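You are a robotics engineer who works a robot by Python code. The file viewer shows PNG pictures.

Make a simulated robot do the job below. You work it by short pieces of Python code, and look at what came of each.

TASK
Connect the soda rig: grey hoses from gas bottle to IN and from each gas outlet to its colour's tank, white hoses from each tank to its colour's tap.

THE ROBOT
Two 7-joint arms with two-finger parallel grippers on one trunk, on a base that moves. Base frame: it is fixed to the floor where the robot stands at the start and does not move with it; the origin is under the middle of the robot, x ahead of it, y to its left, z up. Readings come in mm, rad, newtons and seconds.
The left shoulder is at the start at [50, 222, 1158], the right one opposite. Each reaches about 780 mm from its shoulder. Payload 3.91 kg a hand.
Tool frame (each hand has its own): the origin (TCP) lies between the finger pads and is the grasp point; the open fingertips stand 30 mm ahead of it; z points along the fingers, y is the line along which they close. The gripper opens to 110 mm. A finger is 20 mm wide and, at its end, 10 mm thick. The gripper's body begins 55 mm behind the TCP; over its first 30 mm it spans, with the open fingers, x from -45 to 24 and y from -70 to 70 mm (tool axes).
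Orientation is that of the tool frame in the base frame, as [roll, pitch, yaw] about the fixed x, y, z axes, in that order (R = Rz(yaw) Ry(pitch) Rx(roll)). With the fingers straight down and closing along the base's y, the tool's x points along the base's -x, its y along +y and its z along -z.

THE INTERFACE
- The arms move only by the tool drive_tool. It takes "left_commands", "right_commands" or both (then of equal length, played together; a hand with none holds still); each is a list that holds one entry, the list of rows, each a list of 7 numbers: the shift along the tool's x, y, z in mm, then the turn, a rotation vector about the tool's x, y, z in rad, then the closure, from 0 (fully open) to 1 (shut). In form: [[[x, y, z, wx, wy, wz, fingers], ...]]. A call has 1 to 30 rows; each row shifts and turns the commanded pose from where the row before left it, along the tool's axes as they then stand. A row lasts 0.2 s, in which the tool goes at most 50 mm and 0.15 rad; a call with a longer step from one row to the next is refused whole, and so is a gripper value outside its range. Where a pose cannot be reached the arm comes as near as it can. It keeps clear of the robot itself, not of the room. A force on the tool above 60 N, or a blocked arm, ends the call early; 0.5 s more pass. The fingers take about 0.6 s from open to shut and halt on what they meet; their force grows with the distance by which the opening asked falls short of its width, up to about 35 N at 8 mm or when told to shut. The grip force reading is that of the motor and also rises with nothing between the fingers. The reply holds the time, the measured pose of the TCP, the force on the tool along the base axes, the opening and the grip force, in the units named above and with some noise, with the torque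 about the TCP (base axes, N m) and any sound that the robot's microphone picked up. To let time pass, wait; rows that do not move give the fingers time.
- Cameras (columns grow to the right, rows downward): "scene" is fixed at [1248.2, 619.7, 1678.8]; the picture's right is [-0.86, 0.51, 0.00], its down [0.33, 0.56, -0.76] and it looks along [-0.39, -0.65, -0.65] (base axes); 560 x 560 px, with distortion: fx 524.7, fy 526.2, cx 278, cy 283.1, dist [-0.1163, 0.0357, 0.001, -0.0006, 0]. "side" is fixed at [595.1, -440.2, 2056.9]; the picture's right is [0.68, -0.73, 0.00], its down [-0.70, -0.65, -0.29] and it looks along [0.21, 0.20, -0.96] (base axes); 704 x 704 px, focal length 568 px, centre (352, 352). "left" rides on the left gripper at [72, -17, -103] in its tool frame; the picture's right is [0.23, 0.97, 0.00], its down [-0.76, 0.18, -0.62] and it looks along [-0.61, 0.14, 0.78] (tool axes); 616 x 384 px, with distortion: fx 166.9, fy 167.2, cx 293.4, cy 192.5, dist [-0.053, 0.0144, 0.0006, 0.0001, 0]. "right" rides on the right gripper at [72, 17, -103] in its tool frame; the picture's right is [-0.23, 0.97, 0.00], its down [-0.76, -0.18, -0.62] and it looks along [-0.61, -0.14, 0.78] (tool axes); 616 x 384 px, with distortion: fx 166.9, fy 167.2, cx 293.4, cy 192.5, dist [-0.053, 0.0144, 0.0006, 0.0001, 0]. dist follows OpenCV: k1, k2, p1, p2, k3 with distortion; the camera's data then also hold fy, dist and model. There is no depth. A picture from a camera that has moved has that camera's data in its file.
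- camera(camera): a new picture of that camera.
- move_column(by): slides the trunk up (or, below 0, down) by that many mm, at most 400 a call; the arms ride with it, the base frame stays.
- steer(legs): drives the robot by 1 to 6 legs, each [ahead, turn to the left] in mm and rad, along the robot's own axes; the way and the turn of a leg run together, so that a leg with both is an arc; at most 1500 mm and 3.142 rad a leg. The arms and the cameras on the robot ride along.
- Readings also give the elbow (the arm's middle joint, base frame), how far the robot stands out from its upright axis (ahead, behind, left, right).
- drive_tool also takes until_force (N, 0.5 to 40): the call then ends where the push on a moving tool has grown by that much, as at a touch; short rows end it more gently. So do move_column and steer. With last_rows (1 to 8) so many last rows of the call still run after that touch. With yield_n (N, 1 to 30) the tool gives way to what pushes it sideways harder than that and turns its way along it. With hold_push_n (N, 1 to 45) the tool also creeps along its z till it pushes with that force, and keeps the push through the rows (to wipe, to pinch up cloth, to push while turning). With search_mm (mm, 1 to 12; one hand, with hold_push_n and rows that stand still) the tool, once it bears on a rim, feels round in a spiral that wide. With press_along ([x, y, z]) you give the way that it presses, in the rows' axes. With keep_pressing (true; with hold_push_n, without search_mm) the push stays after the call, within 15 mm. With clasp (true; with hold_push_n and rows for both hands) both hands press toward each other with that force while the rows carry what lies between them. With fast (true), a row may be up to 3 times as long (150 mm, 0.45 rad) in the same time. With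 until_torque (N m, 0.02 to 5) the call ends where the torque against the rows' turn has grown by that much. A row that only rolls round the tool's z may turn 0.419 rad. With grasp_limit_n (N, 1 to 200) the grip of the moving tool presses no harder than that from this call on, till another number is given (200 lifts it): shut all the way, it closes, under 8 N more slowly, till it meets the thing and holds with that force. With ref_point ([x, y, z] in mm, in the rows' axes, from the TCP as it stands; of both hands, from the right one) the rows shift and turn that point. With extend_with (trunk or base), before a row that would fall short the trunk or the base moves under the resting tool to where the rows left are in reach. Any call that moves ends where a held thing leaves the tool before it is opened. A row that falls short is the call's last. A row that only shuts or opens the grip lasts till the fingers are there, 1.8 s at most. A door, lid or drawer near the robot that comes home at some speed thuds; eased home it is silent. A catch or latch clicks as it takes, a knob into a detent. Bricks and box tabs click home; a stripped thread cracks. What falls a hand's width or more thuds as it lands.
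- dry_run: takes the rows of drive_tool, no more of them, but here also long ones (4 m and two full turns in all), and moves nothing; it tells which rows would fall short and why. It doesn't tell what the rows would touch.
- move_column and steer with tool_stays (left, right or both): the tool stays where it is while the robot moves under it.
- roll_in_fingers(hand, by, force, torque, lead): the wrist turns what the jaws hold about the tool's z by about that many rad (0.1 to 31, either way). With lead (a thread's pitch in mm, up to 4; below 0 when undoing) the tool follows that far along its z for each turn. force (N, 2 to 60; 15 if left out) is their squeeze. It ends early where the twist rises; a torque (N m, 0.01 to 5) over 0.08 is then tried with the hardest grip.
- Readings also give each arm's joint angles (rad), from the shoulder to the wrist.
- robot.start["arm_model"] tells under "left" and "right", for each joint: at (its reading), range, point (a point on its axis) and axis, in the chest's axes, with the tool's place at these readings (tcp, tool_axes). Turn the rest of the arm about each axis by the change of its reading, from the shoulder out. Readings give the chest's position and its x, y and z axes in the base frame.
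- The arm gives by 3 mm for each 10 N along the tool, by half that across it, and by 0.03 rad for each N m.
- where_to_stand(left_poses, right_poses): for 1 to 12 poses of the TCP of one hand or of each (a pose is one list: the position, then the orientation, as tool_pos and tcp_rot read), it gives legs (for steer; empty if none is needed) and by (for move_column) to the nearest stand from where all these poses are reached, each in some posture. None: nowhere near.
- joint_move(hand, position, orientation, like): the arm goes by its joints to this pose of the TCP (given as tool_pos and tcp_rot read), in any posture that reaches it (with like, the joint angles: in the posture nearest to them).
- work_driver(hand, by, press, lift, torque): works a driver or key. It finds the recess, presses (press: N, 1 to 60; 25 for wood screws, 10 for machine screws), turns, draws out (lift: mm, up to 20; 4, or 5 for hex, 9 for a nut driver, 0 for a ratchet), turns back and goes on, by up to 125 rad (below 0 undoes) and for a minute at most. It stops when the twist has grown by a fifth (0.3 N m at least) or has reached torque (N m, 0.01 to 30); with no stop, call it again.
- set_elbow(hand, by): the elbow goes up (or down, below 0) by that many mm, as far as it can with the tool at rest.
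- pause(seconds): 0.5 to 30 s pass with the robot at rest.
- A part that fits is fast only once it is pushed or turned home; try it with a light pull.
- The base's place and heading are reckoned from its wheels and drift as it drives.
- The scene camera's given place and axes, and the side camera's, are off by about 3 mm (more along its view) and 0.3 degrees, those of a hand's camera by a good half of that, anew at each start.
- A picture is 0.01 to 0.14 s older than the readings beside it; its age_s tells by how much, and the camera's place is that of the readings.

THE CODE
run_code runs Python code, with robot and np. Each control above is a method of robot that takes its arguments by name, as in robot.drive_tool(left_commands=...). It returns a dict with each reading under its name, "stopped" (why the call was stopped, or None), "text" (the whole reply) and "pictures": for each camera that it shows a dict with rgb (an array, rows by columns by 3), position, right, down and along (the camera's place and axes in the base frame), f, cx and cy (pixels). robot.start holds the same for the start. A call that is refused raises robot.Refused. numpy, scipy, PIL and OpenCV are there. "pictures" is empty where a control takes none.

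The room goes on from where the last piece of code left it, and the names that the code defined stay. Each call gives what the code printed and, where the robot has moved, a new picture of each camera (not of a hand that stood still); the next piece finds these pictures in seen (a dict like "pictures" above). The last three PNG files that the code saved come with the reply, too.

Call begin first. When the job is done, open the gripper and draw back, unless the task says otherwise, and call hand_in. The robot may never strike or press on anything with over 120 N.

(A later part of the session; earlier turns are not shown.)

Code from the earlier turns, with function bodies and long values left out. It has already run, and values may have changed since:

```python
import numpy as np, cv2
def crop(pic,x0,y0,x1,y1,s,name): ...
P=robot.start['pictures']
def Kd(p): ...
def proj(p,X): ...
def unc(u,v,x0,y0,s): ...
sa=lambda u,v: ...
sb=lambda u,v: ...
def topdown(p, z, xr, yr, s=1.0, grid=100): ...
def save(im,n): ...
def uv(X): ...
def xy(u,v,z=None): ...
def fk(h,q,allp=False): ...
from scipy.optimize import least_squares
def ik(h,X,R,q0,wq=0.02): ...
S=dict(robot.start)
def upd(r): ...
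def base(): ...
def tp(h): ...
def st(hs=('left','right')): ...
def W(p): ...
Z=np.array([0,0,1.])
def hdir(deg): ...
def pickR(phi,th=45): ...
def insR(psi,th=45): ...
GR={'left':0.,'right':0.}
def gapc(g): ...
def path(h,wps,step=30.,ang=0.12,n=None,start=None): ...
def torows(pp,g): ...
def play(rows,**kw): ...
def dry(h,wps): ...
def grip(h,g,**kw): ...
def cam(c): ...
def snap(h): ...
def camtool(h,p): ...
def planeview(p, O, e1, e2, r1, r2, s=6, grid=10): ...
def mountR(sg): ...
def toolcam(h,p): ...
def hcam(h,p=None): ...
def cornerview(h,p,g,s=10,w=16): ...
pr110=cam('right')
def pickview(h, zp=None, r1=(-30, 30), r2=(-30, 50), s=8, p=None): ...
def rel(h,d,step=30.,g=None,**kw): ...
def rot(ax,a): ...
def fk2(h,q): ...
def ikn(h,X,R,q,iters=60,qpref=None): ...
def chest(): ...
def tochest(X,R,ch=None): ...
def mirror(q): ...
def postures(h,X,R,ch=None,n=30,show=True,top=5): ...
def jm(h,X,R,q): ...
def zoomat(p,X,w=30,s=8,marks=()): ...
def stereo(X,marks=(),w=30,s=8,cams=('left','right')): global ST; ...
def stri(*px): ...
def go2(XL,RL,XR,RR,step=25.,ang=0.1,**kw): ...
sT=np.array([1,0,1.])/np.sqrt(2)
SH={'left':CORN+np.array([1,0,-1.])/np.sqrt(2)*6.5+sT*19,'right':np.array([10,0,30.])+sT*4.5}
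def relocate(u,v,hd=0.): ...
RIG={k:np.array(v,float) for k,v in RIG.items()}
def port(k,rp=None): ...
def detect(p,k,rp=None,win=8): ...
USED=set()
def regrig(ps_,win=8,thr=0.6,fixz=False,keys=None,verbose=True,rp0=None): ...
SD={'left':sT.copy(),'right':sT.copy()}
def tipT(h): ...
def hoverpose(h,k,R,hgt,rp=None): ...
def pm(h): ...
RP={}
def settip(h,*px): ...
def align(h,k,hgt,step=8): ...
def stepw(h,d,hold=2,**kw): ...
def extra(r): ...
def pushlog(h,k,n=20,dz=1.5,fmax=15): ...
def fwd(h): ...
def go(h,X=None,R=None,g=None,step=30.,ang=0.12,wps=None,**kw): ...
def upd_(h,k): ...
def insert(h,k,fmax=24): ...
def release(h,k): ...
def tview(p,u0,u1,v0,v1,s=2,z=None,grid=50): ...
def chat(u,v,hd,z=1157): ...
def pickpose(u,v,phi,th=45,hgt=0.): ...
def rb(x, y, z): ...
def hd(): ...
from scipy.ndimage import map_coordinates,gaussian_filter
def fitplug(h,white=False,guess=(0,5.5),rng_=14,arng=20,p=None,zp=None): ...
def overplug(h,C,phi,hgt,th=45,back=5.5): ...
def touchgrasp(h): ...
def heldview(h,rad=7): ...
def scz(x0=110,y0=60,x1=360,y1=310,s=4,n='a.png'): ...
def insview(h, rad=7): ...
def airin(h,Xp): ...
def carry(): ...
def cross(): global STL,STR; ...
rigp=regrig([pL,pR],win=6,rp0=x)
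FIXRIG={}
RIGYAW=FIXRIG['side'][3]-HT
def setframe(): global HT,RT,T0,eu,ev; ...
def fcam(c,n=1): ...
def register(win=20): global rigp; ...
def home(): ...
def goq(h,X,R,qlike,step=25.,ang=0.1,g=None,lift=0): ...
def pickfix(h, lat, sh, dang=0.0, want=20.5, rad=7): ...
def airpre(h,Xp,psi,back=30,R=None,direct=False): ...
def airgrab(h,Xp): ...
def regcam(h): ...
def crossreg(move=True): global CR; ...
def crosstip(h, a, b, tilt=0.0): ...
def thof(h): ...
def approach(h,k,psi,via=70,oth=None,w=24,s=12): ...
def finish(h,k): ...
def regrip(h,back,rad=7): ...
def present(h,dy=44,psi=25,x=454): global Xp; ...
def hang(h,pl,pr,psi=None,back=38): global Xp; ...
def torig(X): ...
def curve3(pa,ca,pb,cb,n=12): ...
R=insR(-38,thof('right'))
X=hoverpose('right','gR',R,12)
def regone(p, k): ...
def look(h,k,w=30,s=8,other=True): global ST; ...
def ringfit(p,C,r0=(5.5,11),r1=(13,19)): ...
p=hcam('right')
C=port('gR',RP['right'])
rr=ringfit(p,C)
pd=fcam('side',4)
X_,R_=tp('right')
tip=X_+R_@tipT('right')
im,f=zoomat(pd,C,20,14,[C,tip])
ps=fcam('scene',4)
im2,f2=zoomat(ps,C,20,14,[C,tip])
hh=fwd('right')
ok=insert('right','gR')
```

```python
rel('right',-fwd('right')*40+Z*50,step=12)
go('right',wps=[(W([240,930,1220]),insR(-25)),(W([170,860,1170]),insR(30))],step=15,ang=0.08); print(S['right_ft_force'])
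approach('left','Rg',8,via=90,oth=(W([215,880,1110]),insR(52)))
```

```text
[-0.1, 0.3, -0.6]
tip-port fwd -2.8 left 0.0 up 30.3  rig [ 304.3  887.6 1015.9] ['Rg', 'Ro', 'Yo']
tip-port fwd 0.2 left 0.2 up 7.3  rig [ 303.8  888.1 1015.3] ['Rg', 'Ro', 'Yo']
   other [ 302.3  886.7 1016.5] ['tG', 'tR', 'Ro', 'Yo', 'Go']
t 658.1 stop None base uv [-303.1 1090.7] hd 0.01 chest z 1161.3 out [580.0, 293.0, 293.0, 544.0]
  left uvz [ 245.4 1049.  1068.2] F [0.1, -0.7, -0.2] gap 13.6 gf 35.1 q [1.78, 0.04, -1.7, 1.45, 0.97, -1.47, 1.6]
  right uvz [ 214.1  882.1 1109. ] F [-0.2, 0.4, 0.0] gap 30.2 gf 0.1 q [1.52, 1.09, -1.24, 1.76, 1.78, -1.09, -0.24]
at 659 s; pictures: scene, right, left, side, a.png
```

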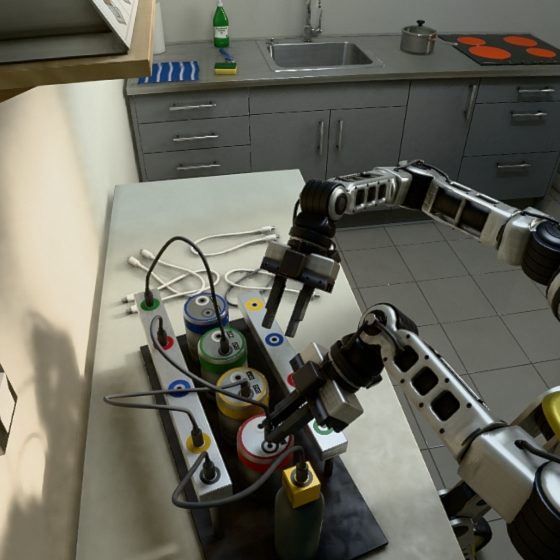

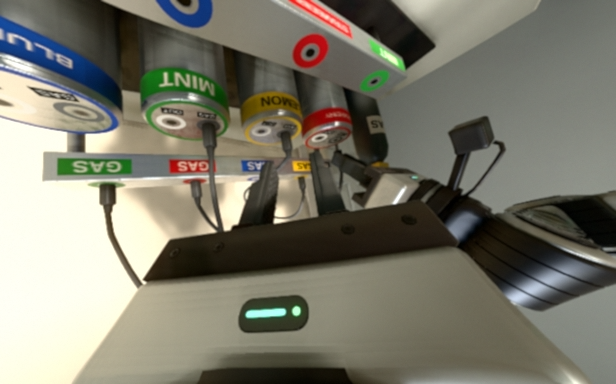

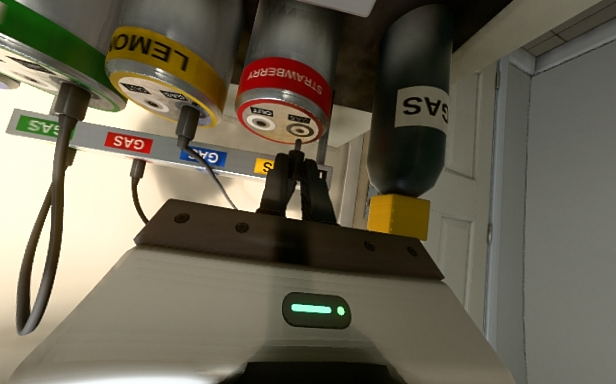

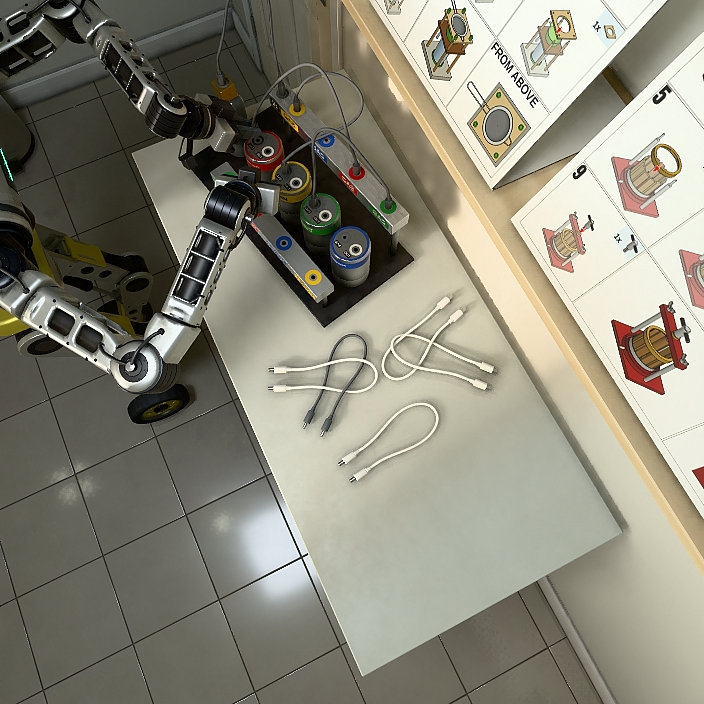

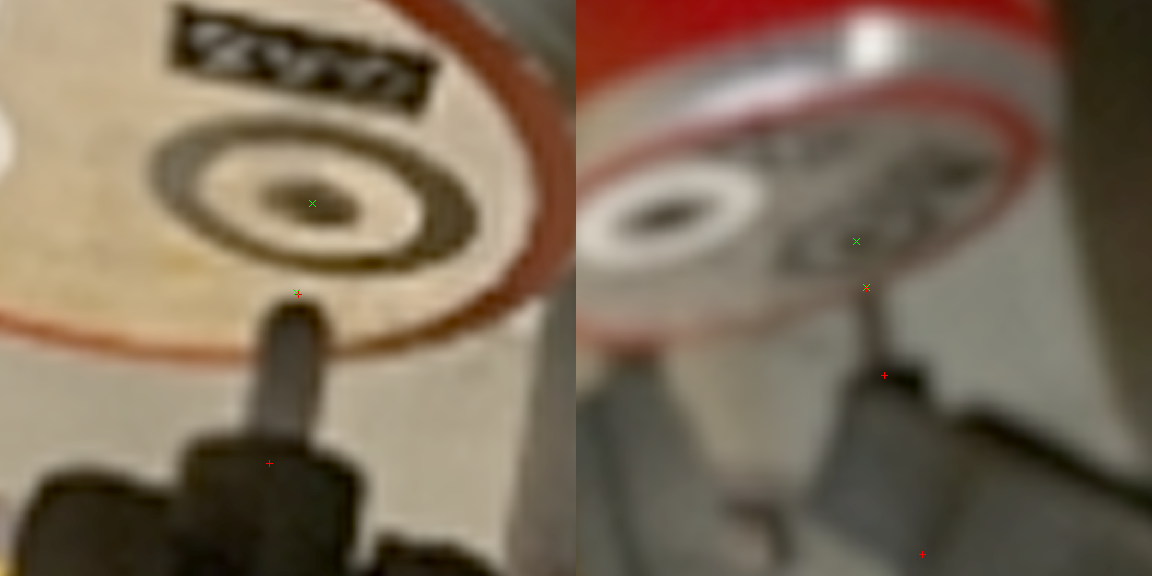

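```python
if finish('left','Rg'):
    rel('left',-fwd('left')*50+Z*50); rel('right',-fwd('right')*40+Z*60)
    go2(rb(430,130,1230),insR(hd()-25),rb(450,-200,1230),insR(hd()+10),step=20)
    pd=fcam('side',3); ps=fcam('scene',3)
    save(np.hstack([cv2.resize(pd['rgb'][40:260,230:420],None,fx=3.5,fy=3.5,interpolation=cv2.INTER_CUBIC),cv2.resize(ps['rgb'][260:480,95:285],None,fx=3.5,fy=3.5,interpolation=cv2.INTER_CUBIC)]),'a.png')
```

```text
tip-port fwd 0.6 left 0.1 up 5.3  rig [ 304.7  887.9 1015.1] ['Rg', 'Ro', 'Yo']
3:-1 1:1 -1:-1 -2:-1 -3:2 -4:4 -4:3 -6:3 -7:6 -8:8 -9:9 -9:10 -9:12 -9:13 -12:10['heard: snap'] -13:10 -13:14
pull -13:6 -13:3 -13:2 -13:1 -13:-6 HOLDS
F [0.1, -0.2, 0.2]
at 683 s; pictures: scene, right, left, side, a.png
```

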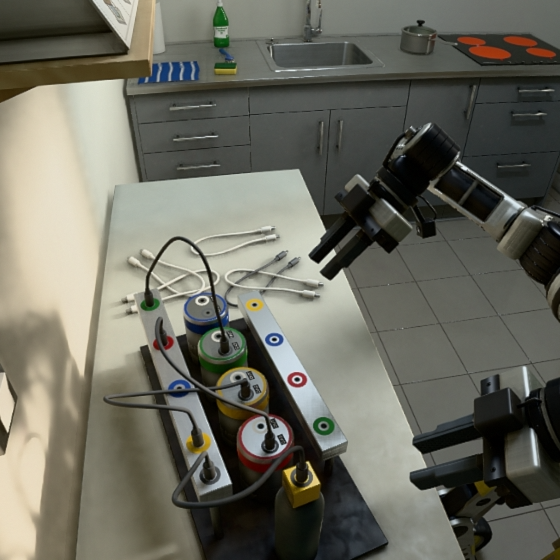

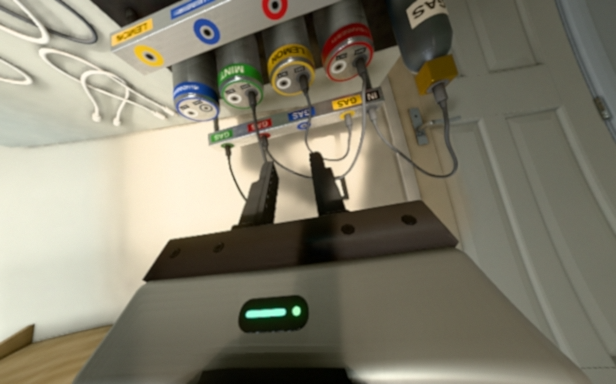

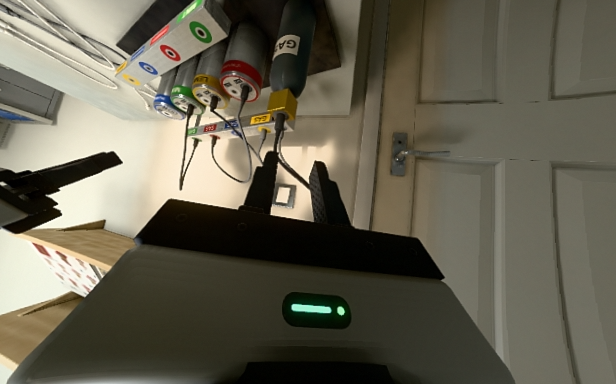

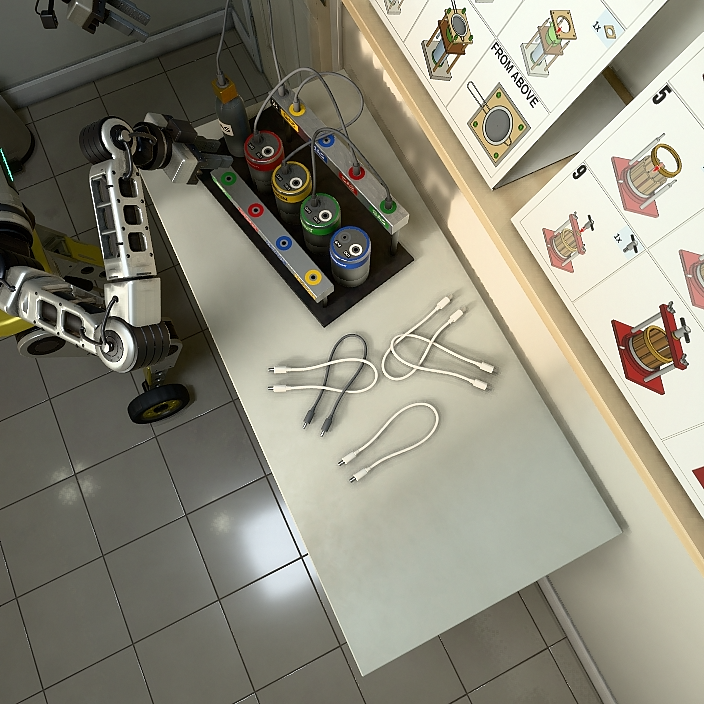

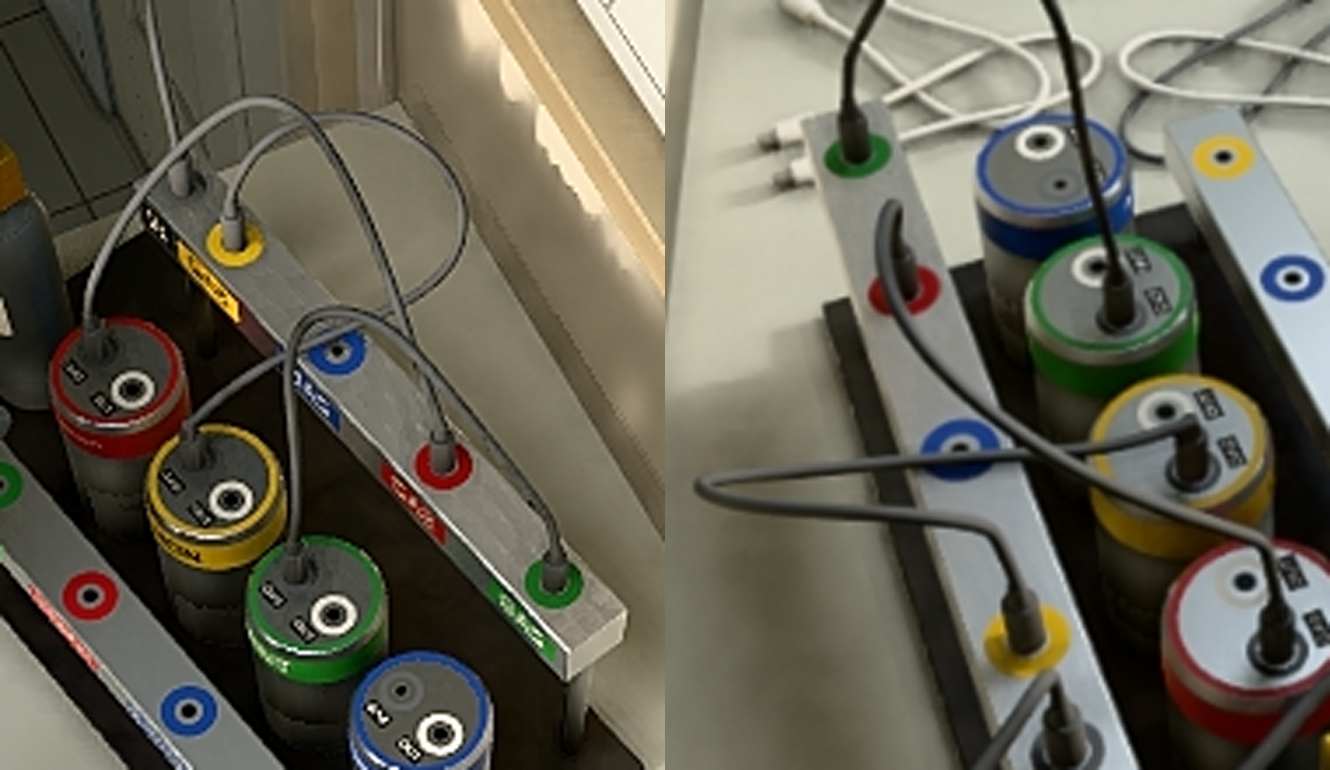

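```python
A=lambda u,v:unc(u,v,230,40,3.5); B=lambda u,v:unc(u-665,v,95,260,3.5)
arch4=curve3(pd,[A(*q) for q in [(88,315),(115,235),(175,155),(230,112),(275,102),(320,140),(370,240),(410,340),(440,425)]],ps,[B(*q) for q in [(1275,600),(1262,548),(1180,512),(1080,468),(990,410),(915,345),(882,265),(890,208),(900,240)]],n=14)
save(tview(pd,30,560,280,700,2),'a.png')
```

```text
ab z [  -0.6  167.1 1054.2] e 0.2
  ab z [  11.5  160.3 1094.6] e 0.2
  ab z [  32.3  160.2 1117. ] e 0.1
  ab z [  54.3  155.9 1137.8] e 0.0
  ab z [  75.5  146.8 1159.1] e 0.0
  ab z [  96.1  131.5 1179.4] e 0.1
  ab z [ 112.4  106.8 1193.3] e 0.1
  ab z [ 114.9   77.1 1190.5] e 0.0
  ab z [ 110.5   49.2 1184.8] e 0.0
  ab z [ 108.6   30.2 1168.5] e 0.0
  ab z [ 108.6   14.3 1146.3] e 0.1
  ab z [ 107.9   -3.1 1124.5] e 0.0
  ab z [  96.2  -33.9 1124. ] e 0.1
  ab z [  93.8  -51.4 1101.4] e 0.0
at 683 s; pictures: a.png
```

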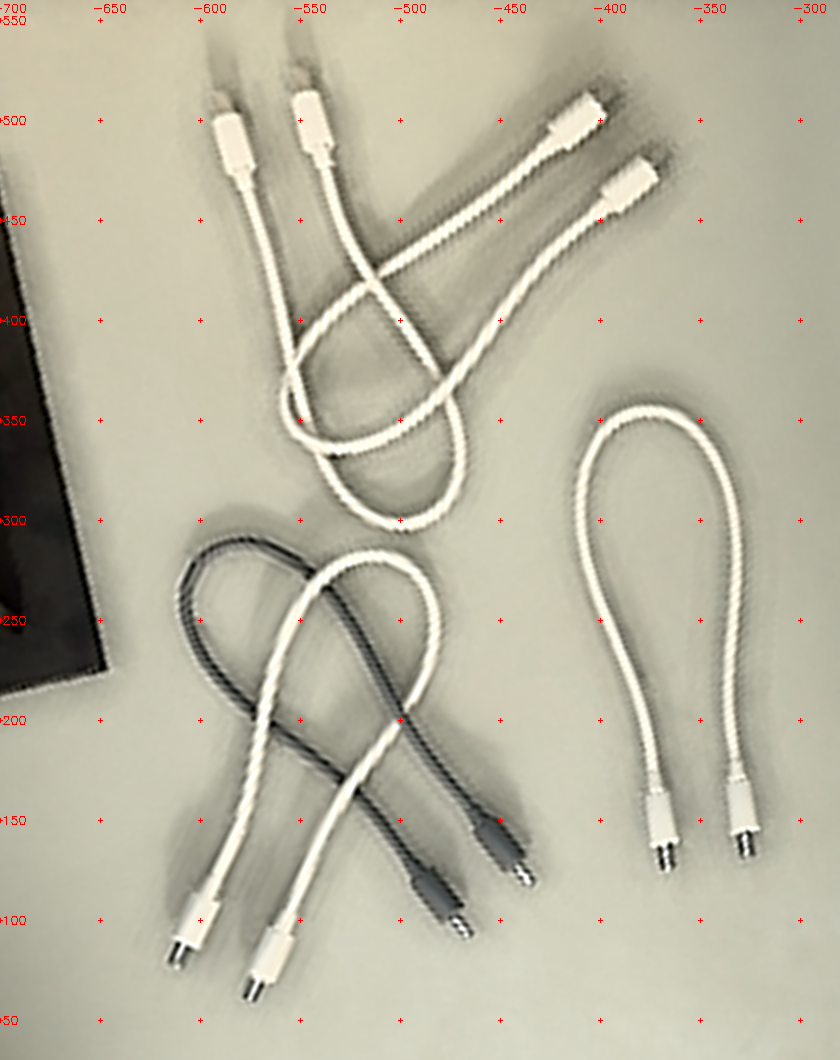

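```python
def fromrig(a,b,z): return np.r_[rigp[:2],0]+rot([0,0,1],rigp[3])@np.array([a,b,0.])+Z*z
RYD=np.degrees(RIGYAW); LOW=np.array([10,0,30.])
R=insR(RYD)
def cp(a,b,z): return fromrig(a,b,z)-R@LOW
go('right',wps=[(cp(-60,42,1160),R),(cp(30,42,1090),R)],g=1.0,step=20)
print(regone(hcam('right'),'Yo'))
go('right',cp(52,42,1042),R,step=4,until_force=6); print(S['right_ft_force'])
go('right',cp(52,85,1042),R,step=4,until_force=6); print(S['right_ft_force'])
def rigview(n='a.png'):
    pd=fcam('side',2); ps=fcam('scene',2)
    return np.hstack([cv2.resize(pd['rgb'][40:260,230:420],None,fx=3,fy=3,interpolation=cv2.INTER_CUBIC),cv2.resize(ps['rgb'][260:480,95:285],None,fx=3,fy=3,interpolation=cv2.INTER_CUBIC)])
p=cam('right'); crop(p,180,60,420,240,3,'b.png')
upd(robot.pause(seconds=2))
go('right',wps=[(cp(50,75,1044),R),(cp(25,70,1085),R),(cp(-50,60,1130),R)],step=10); upd(robot.pause(seconds=3))
save(rigview(),'a.png')
```

```text
(array([ 969.4,   49. , 1016.2,   -0.2]), ['Yo', 'Go', 'Bg', 'Bo'])
[-1.3, -0.2, 0.1]
[-1.9, -1.7, 0.0]
at 700 s; pictures: scene, right, side, b.png, a.png
```

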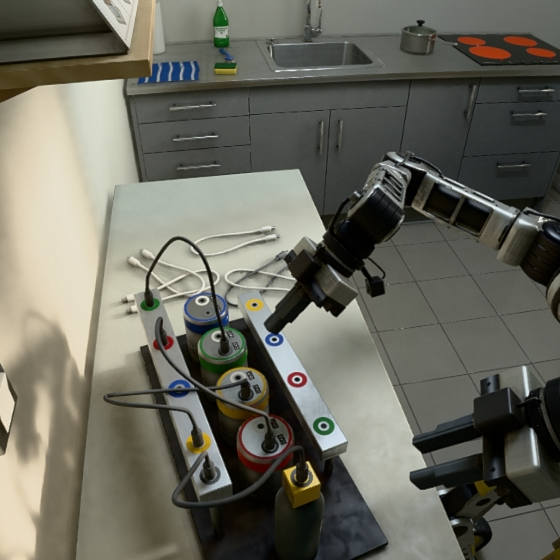

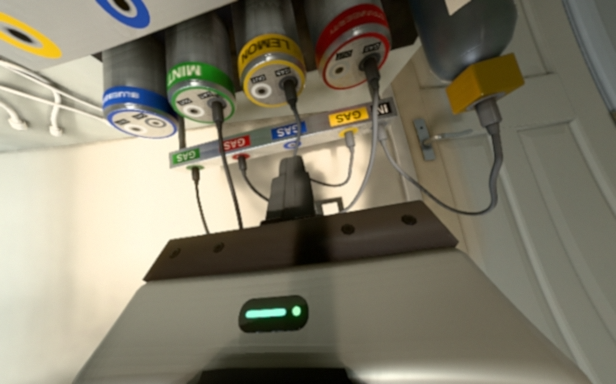

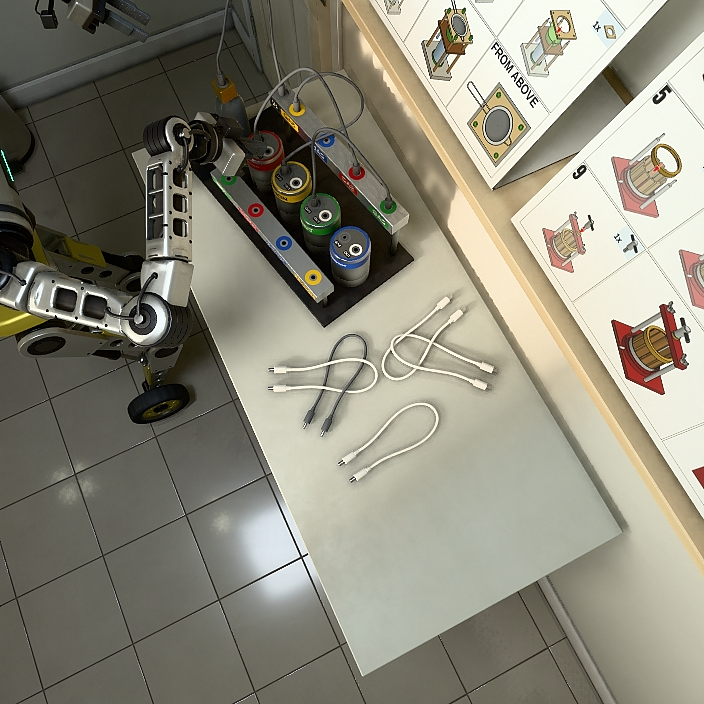

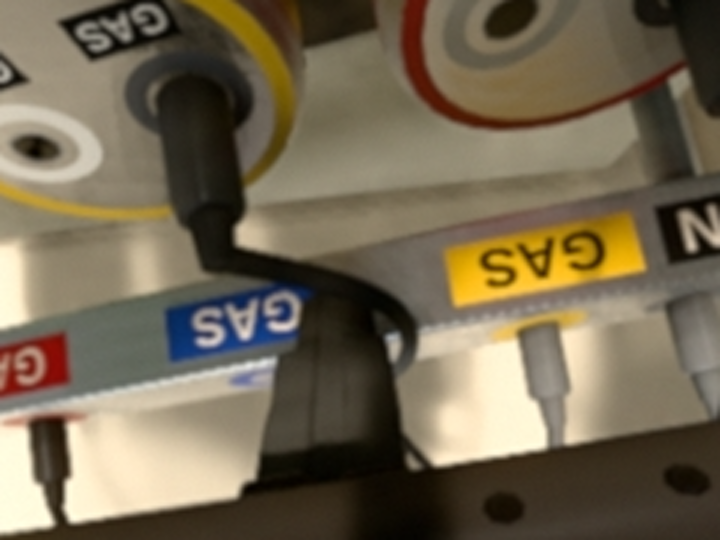

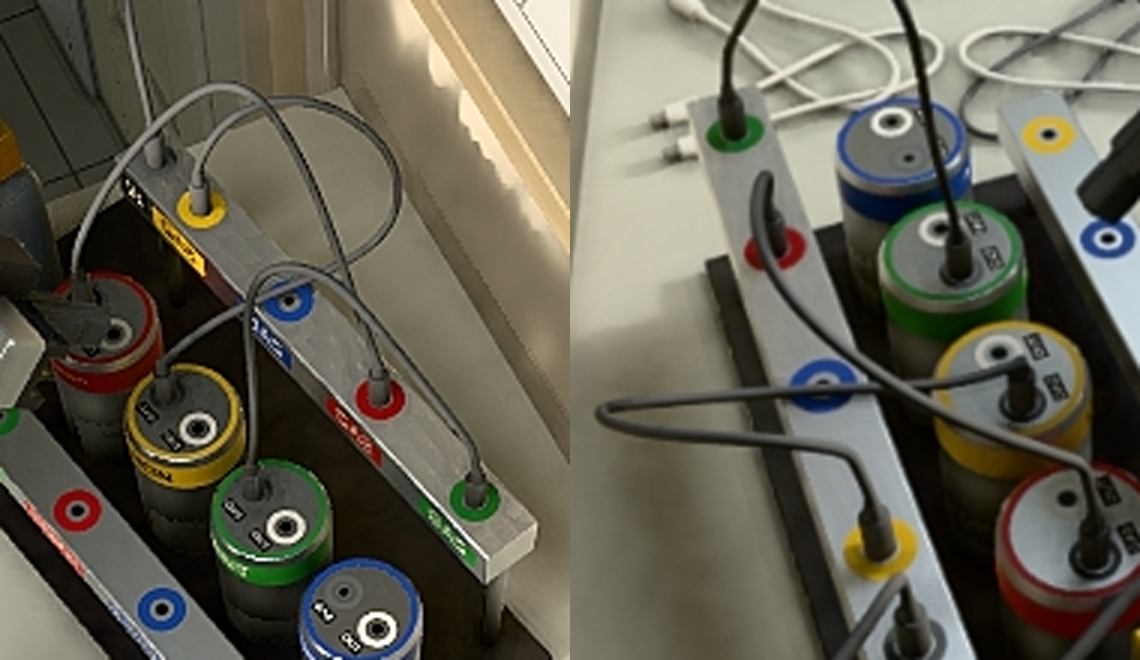

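```python
SH['right']=np.array([10,0,30.])+sT*5; SD['right']=sT.copy()
R=insR(RYD-20); Xg=port('Yg')-R@SH['right']
go('right',wps=[(Xg-hdir(RYD-20)*50+Z*50,R),(Xg-hdir(RYD-20)*28+Z*14,R)],g=gapc(30),step=15)
x,ks=regone(hcam('right'),'Yo'); print(uv(x[:3]),ks); RP['right']=x
Xg=port('Yg',x)-R@SH['right']
go('right',Xg,R,step=5,until_force=6); print(S['right_ft_force'])
save(insview('right'),'b.png')
```

```text
[ 302.5  885.7 1016.3] ['tR', 'tB', 'tY', 'Ro', 'Yo']
[0.0, 1.0, -0.4]
at 704 s; pictures: scene, right, side, b.png
```

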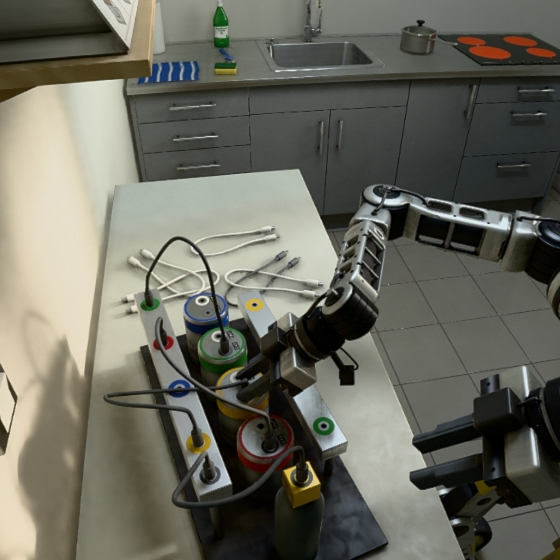

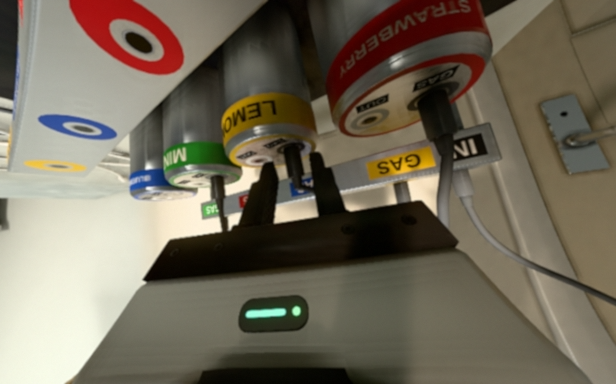

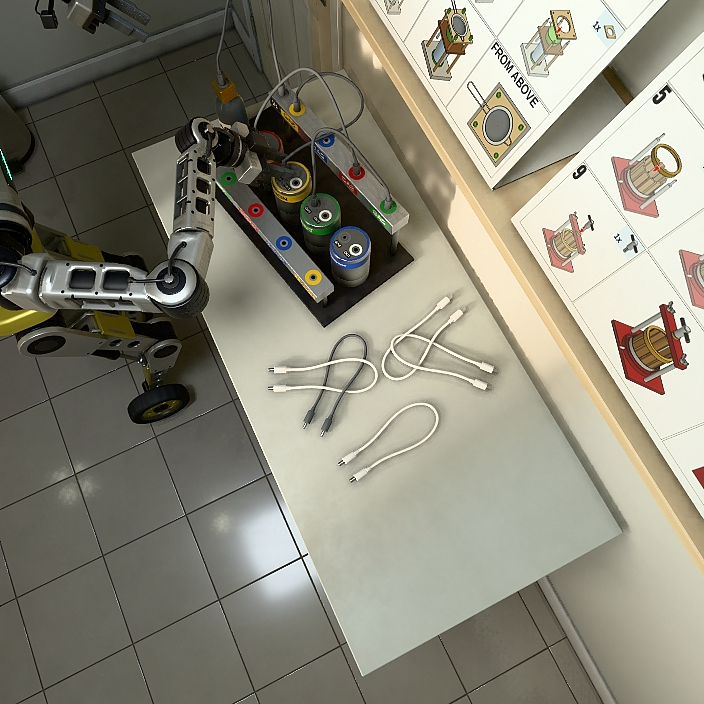

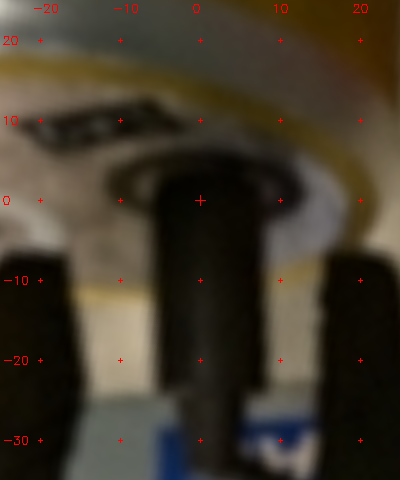

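```python
X,R=tp('right'); stepw('right',R[:,1]*1.8)
grip('right',1.0,grasp_limit_n=12); upd(robot.pause(seconds=0.5)); print(S['right_finger_gap'],S['right_grasp_force'],S['right_ft_force'],S['right_ft_torque'])
def spin(h,deg,n,tmax=0.12):
    for i in range(n):
        X,R=tp(h); C=X+R@SH[h]; Q=rot([0,0,1],np.radians(deg))
        rows=torows([(X,R),(C+Q@(X-C),Q@R)],GR[h])+[[0,0,0,0,0,0,GR[h]]]*3
        r=play({h:rows}); F=np.array(S[h+'_ft_force']); T=np.array(S[h+'_ft_torque'])+np.cross((X-C)/1000,F)
        print(i,F,'Tz %.3f'%T[2],extra(r))
        if abs(T[2])>tmax or np.linalg.norm(F)>10: break
spin('right',5,8)
save(rigview(),'a.png')
```

```text
13.9 9.7 [0.1, -0.6, -0.4] [-0.02, 0.02, -0.02]
0 [-0.5  0.4  0.7] Tz -0.011 []
1 [-0.3  1.8  0.7] Tz 0.029 []
2 [ 1.   2.2 -0.1] Tz 0.026 []
3 [2.  0.4 0.3] Tz -0.024 []
4 [ 2.2  0.6 -0.3] Tz -0.005 []
5 [ 1.1  0.6 -0.3] Tz 0.010 []
6 [0.2 2.  0.7] Tz 0.012 []
7 [ 1.4 -0.1  1.2] Tz 0.002 []
at 715 s; pictures: scene, right, side, a.png
```

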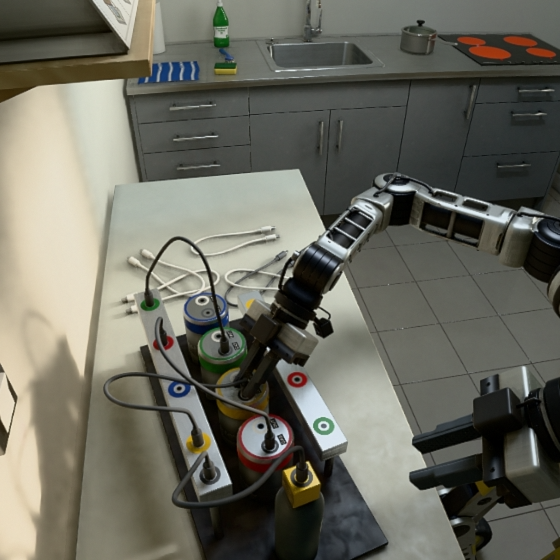

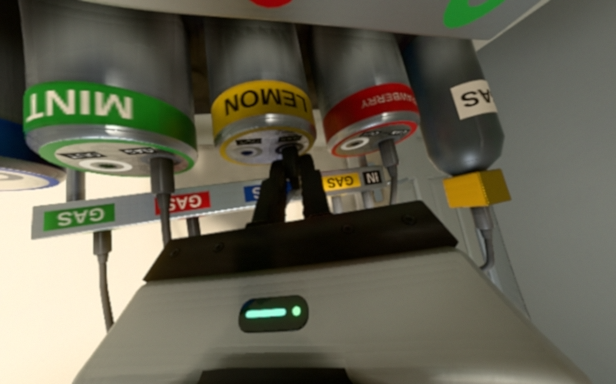

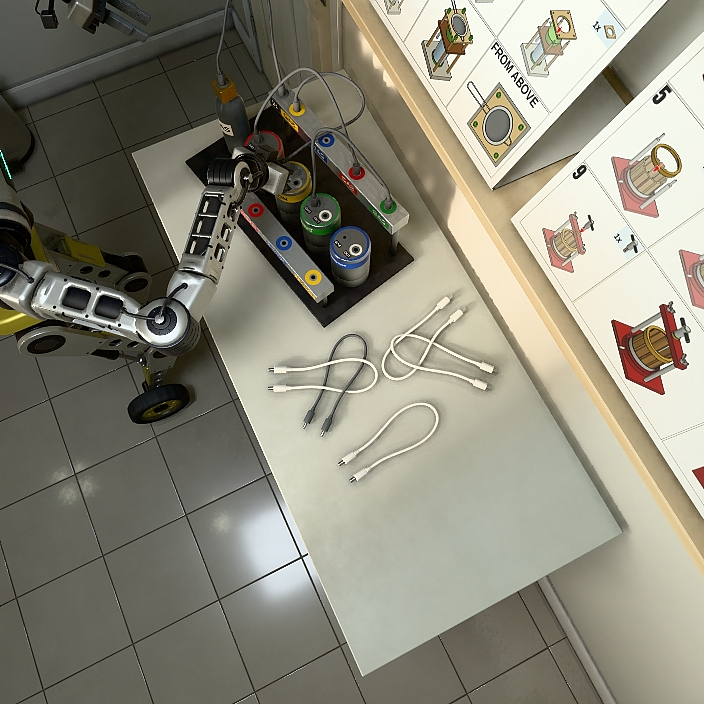

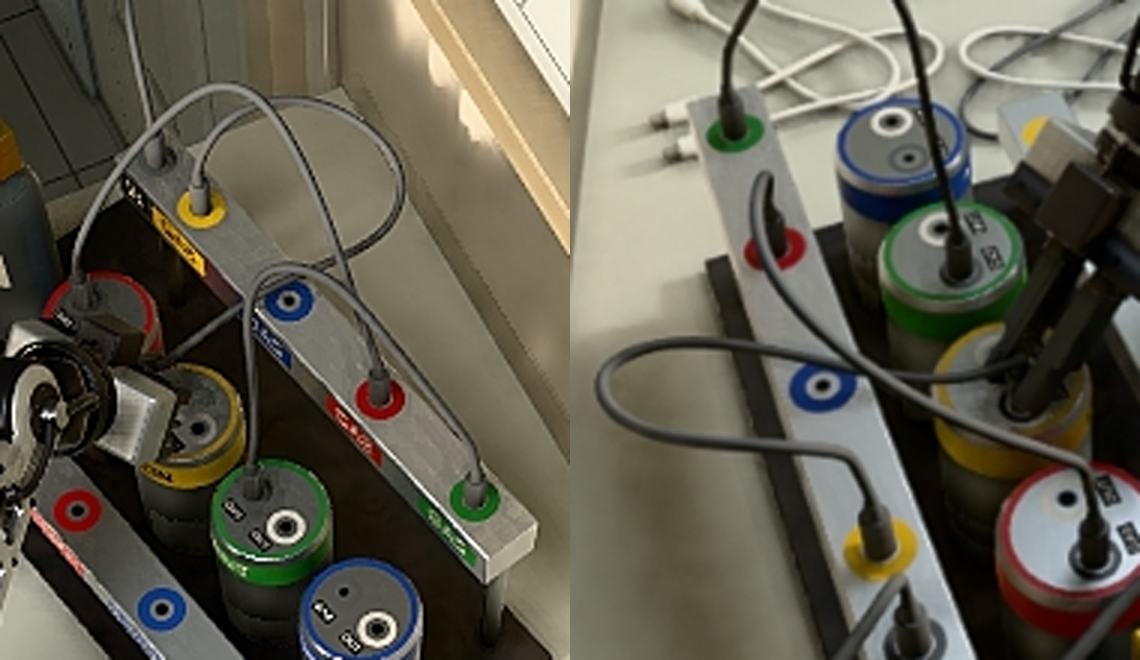

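```python
def unspin(h,deg):
    X,R=tp(h); C=X+R@SH[h]; wps=[]
    for t in np.linspace(0,1,9)[1:]:
        Q=rot([0,0,1],np.radians(deg*t)); wps.append((C+Q@(X-C),Q@R))
    go(h,wps=wps)
grip('right',gapc(24)); upd(robot.pause(seconds=4)); a=rigview()
unspin('right',-40); grip('right',1.0,grasp_limit_n=12); print(S['right_finger_gap'],S['right_ft_force'])
spin('right',8,5); grip('right',gapc(24)); upd(robot.pause(seconds=4))
save(a,'a.png'); save(rigview(),'b.png')
```

```text
14.0 [0.9, 0.1, -0.1]
0 [ 1.7 -1.8  0. ] Tz -0.012 []
1 [0.9 0.  0.1] Tz -0.016 []
2 [ 2.1 -0.5  1.3] Tz 0.028 []
3 [ 1.9 -0.2  1.1] Tz 0.028 []
4 [ 2.5 -0.9  0.9] Tz 0.032 []
at 733 s; pictures: scene, right, side, a.png, b.png
```

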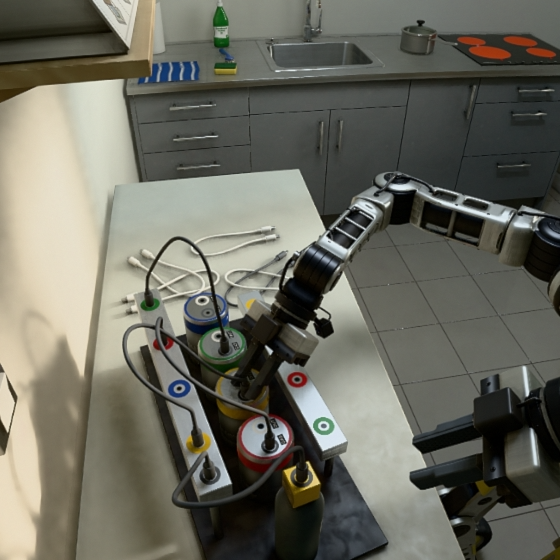

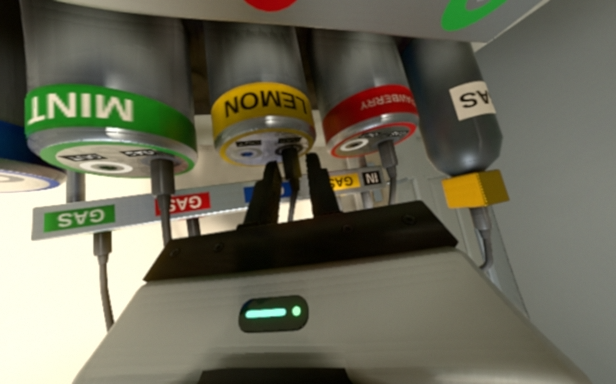

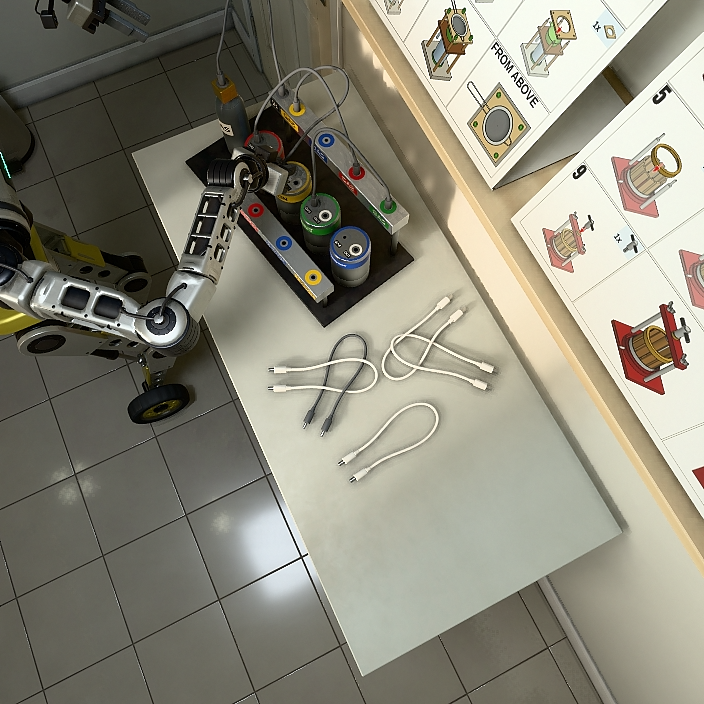

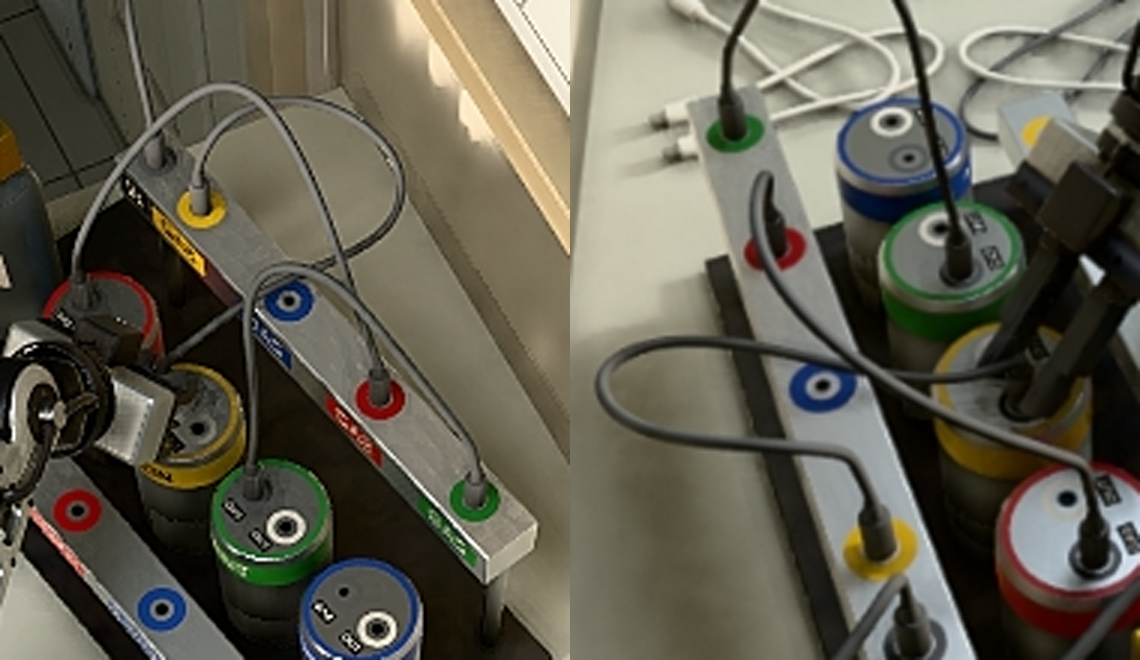

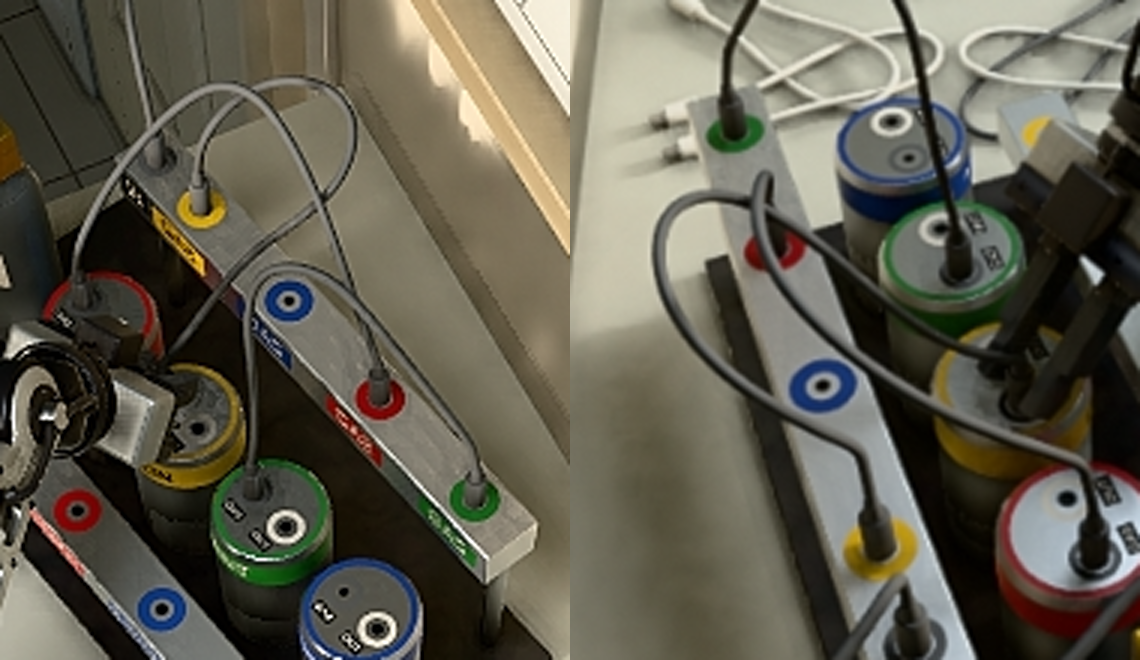

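```python
rel('right',-fwd('right')*45+Z*28,step=12,g=gapc(30),grasp_limit_n=200); rel('right',-fwd('right')*60+Z*70)
go2(rb(430,130,1230),insR(hd()-20),rb(450,-200,1230),insR(hd()+10),step=20)
pd=fcam('side',3); ps=fcam('scene',3)
A=lambda u,v:unc(u,v,230,40,3); B=lambda u,v:unc(u-570,v,95,260,3)
h2=curve3(pd,[A(*q) for q in [(168,360),(205,305),(255,248),(315,200),(350,150),(345,102),(300,78),(245,92),(208,135),(199,185)]],ps,[B(*q) for q in [(1020,362),(950,335),(870,280),(790,220),(720,194),(668,215),(662,280),(720,365),(820,425),(868,490)]],n=14)
save(rigview(),'a.png')
```

```text
ab z [   5.4   67.5 1054.3] e 0.1
  ab z [  26.6   66.1 1075.4] e 0.1
  ab z [  46.7   61.3 1099.5] e 0.1
  ab z [  65.4   53.2 1123.8] e 0.2
  ab z [  83.9   41.2 1147. ] e 0.2
  ab z [ 103.1   30.1 1166.5] e 0.3
  ab z [ 124.7   27.  1180.1] e 0.2
  ab z [ 146.7   39.2 1187.5] e 0.2
  ab z [ 155.    61.7 1195.4] e 0.7
  ab z [ 153.9   98.3 1182. ] e 0.2
  ab z [ 138.2  122.7 1168.2] e 0.4
  ab z [ 118.   135.3 1150.9] e 0.3
  ab z [ 102.1  142.5 1123.8] e 0.1
  ab z [  95.1  142.5 1090.8] e 1.5
at 737 s; pictures: scene, right, left, side, a.png
```

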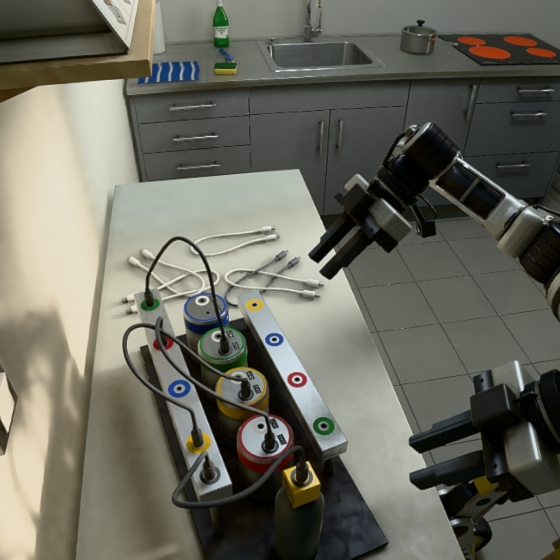

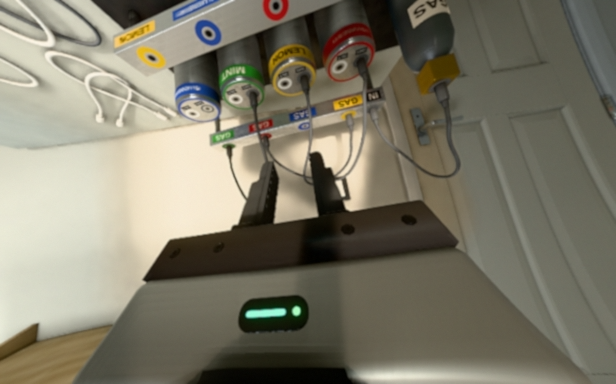

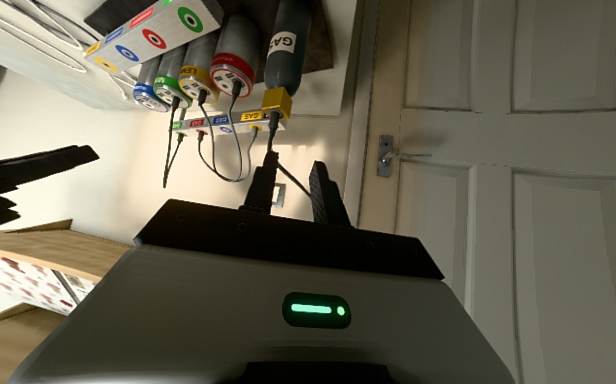

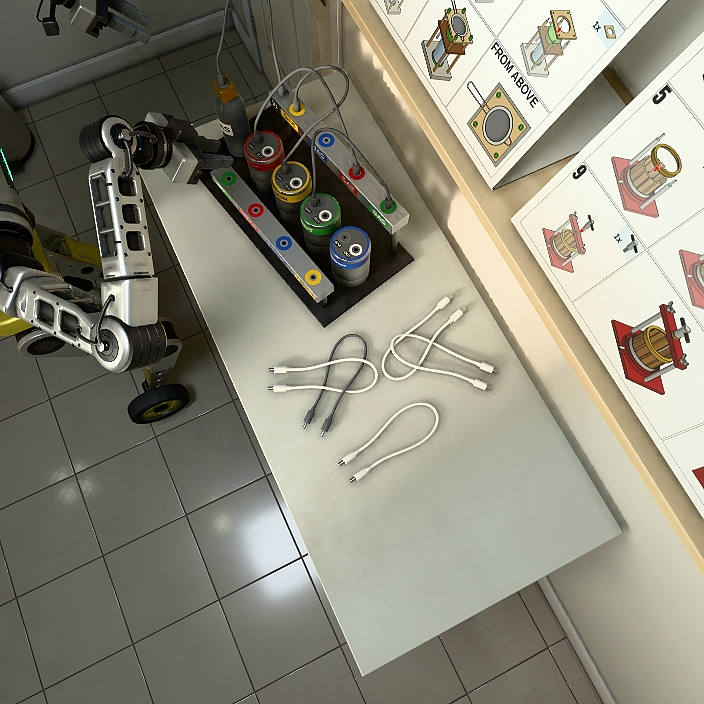

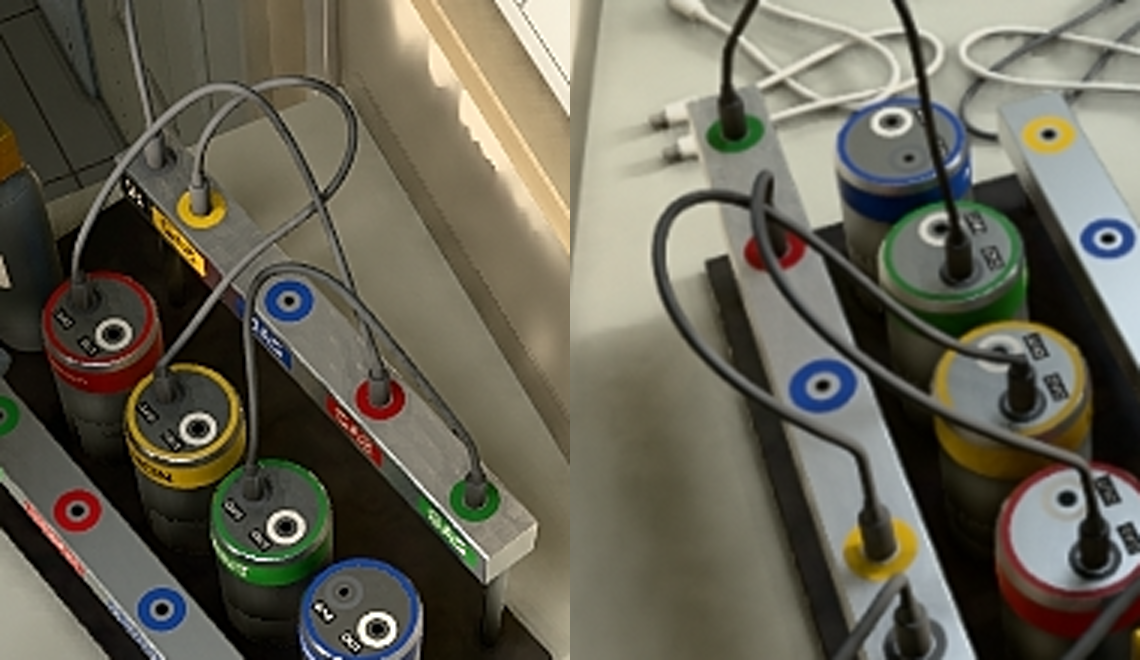

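```python
home()
relocate(-320,380,np.radians(-15)); st()
X,R=pickpose(139,451,-139,hgt=25)
o=postures('left',X,R,top=6)
```

```text
t 749.9 stop None base uv [-324.2  382.7] hd -0.267 chest z 1159.8 out [536.0, 293.0, 474.0, 476.0]
  left uvz [ 198.4  385.  1250.6] F [-0.6, 0.5, 0.2] gap 30.4 gf 0.1 q [1.97, 0.73, -1.3, 1.79, 1.41, -1.49, 0.82]
  right uvz [ 122.2  117.5 1249.5] F [-0.4, 0.3, -0.1] gap 29.8 gf 0.0 q [1.99, 0.74, -1.32, 1.8, 1.42, -1.48, 0.83]
  marg 0.45 [1.27, 0.85, -1.41, 1.35, -0.97, 1.56, -1.71] elbow [  35.4  736.  1100.7]
  marg 0.42 [1.23, 0.84, -1.33, 1.35, -1.01, 1.59, -1.69] elbow [  33.7  735.3 1092.4]
  marg 0.45 [1.28, 0.85, -1.41, 1.35, 2.18, -1.56, 1.43] elbow [  35.5  736.1 1101.3]
  marg 0.43 [1.24, 0.84, -1.35, 1.35, 2.14, -1.58, 1.45] elbow [  34.1  735.6 1094.3]
  marg 0.36 [1.13, 0.82, -1.17, 1.35, -1.09, 1.65, -1.65] elbow [  29.9  732.3 1074.1]
  marg 0.36 [1.13, 0.82, -1.17, 1.35, -1.09, 1.65, -1.65] elbow [  29.8  732.2 1073.9]
at 750 s; pictures: scene, right, left, side
```

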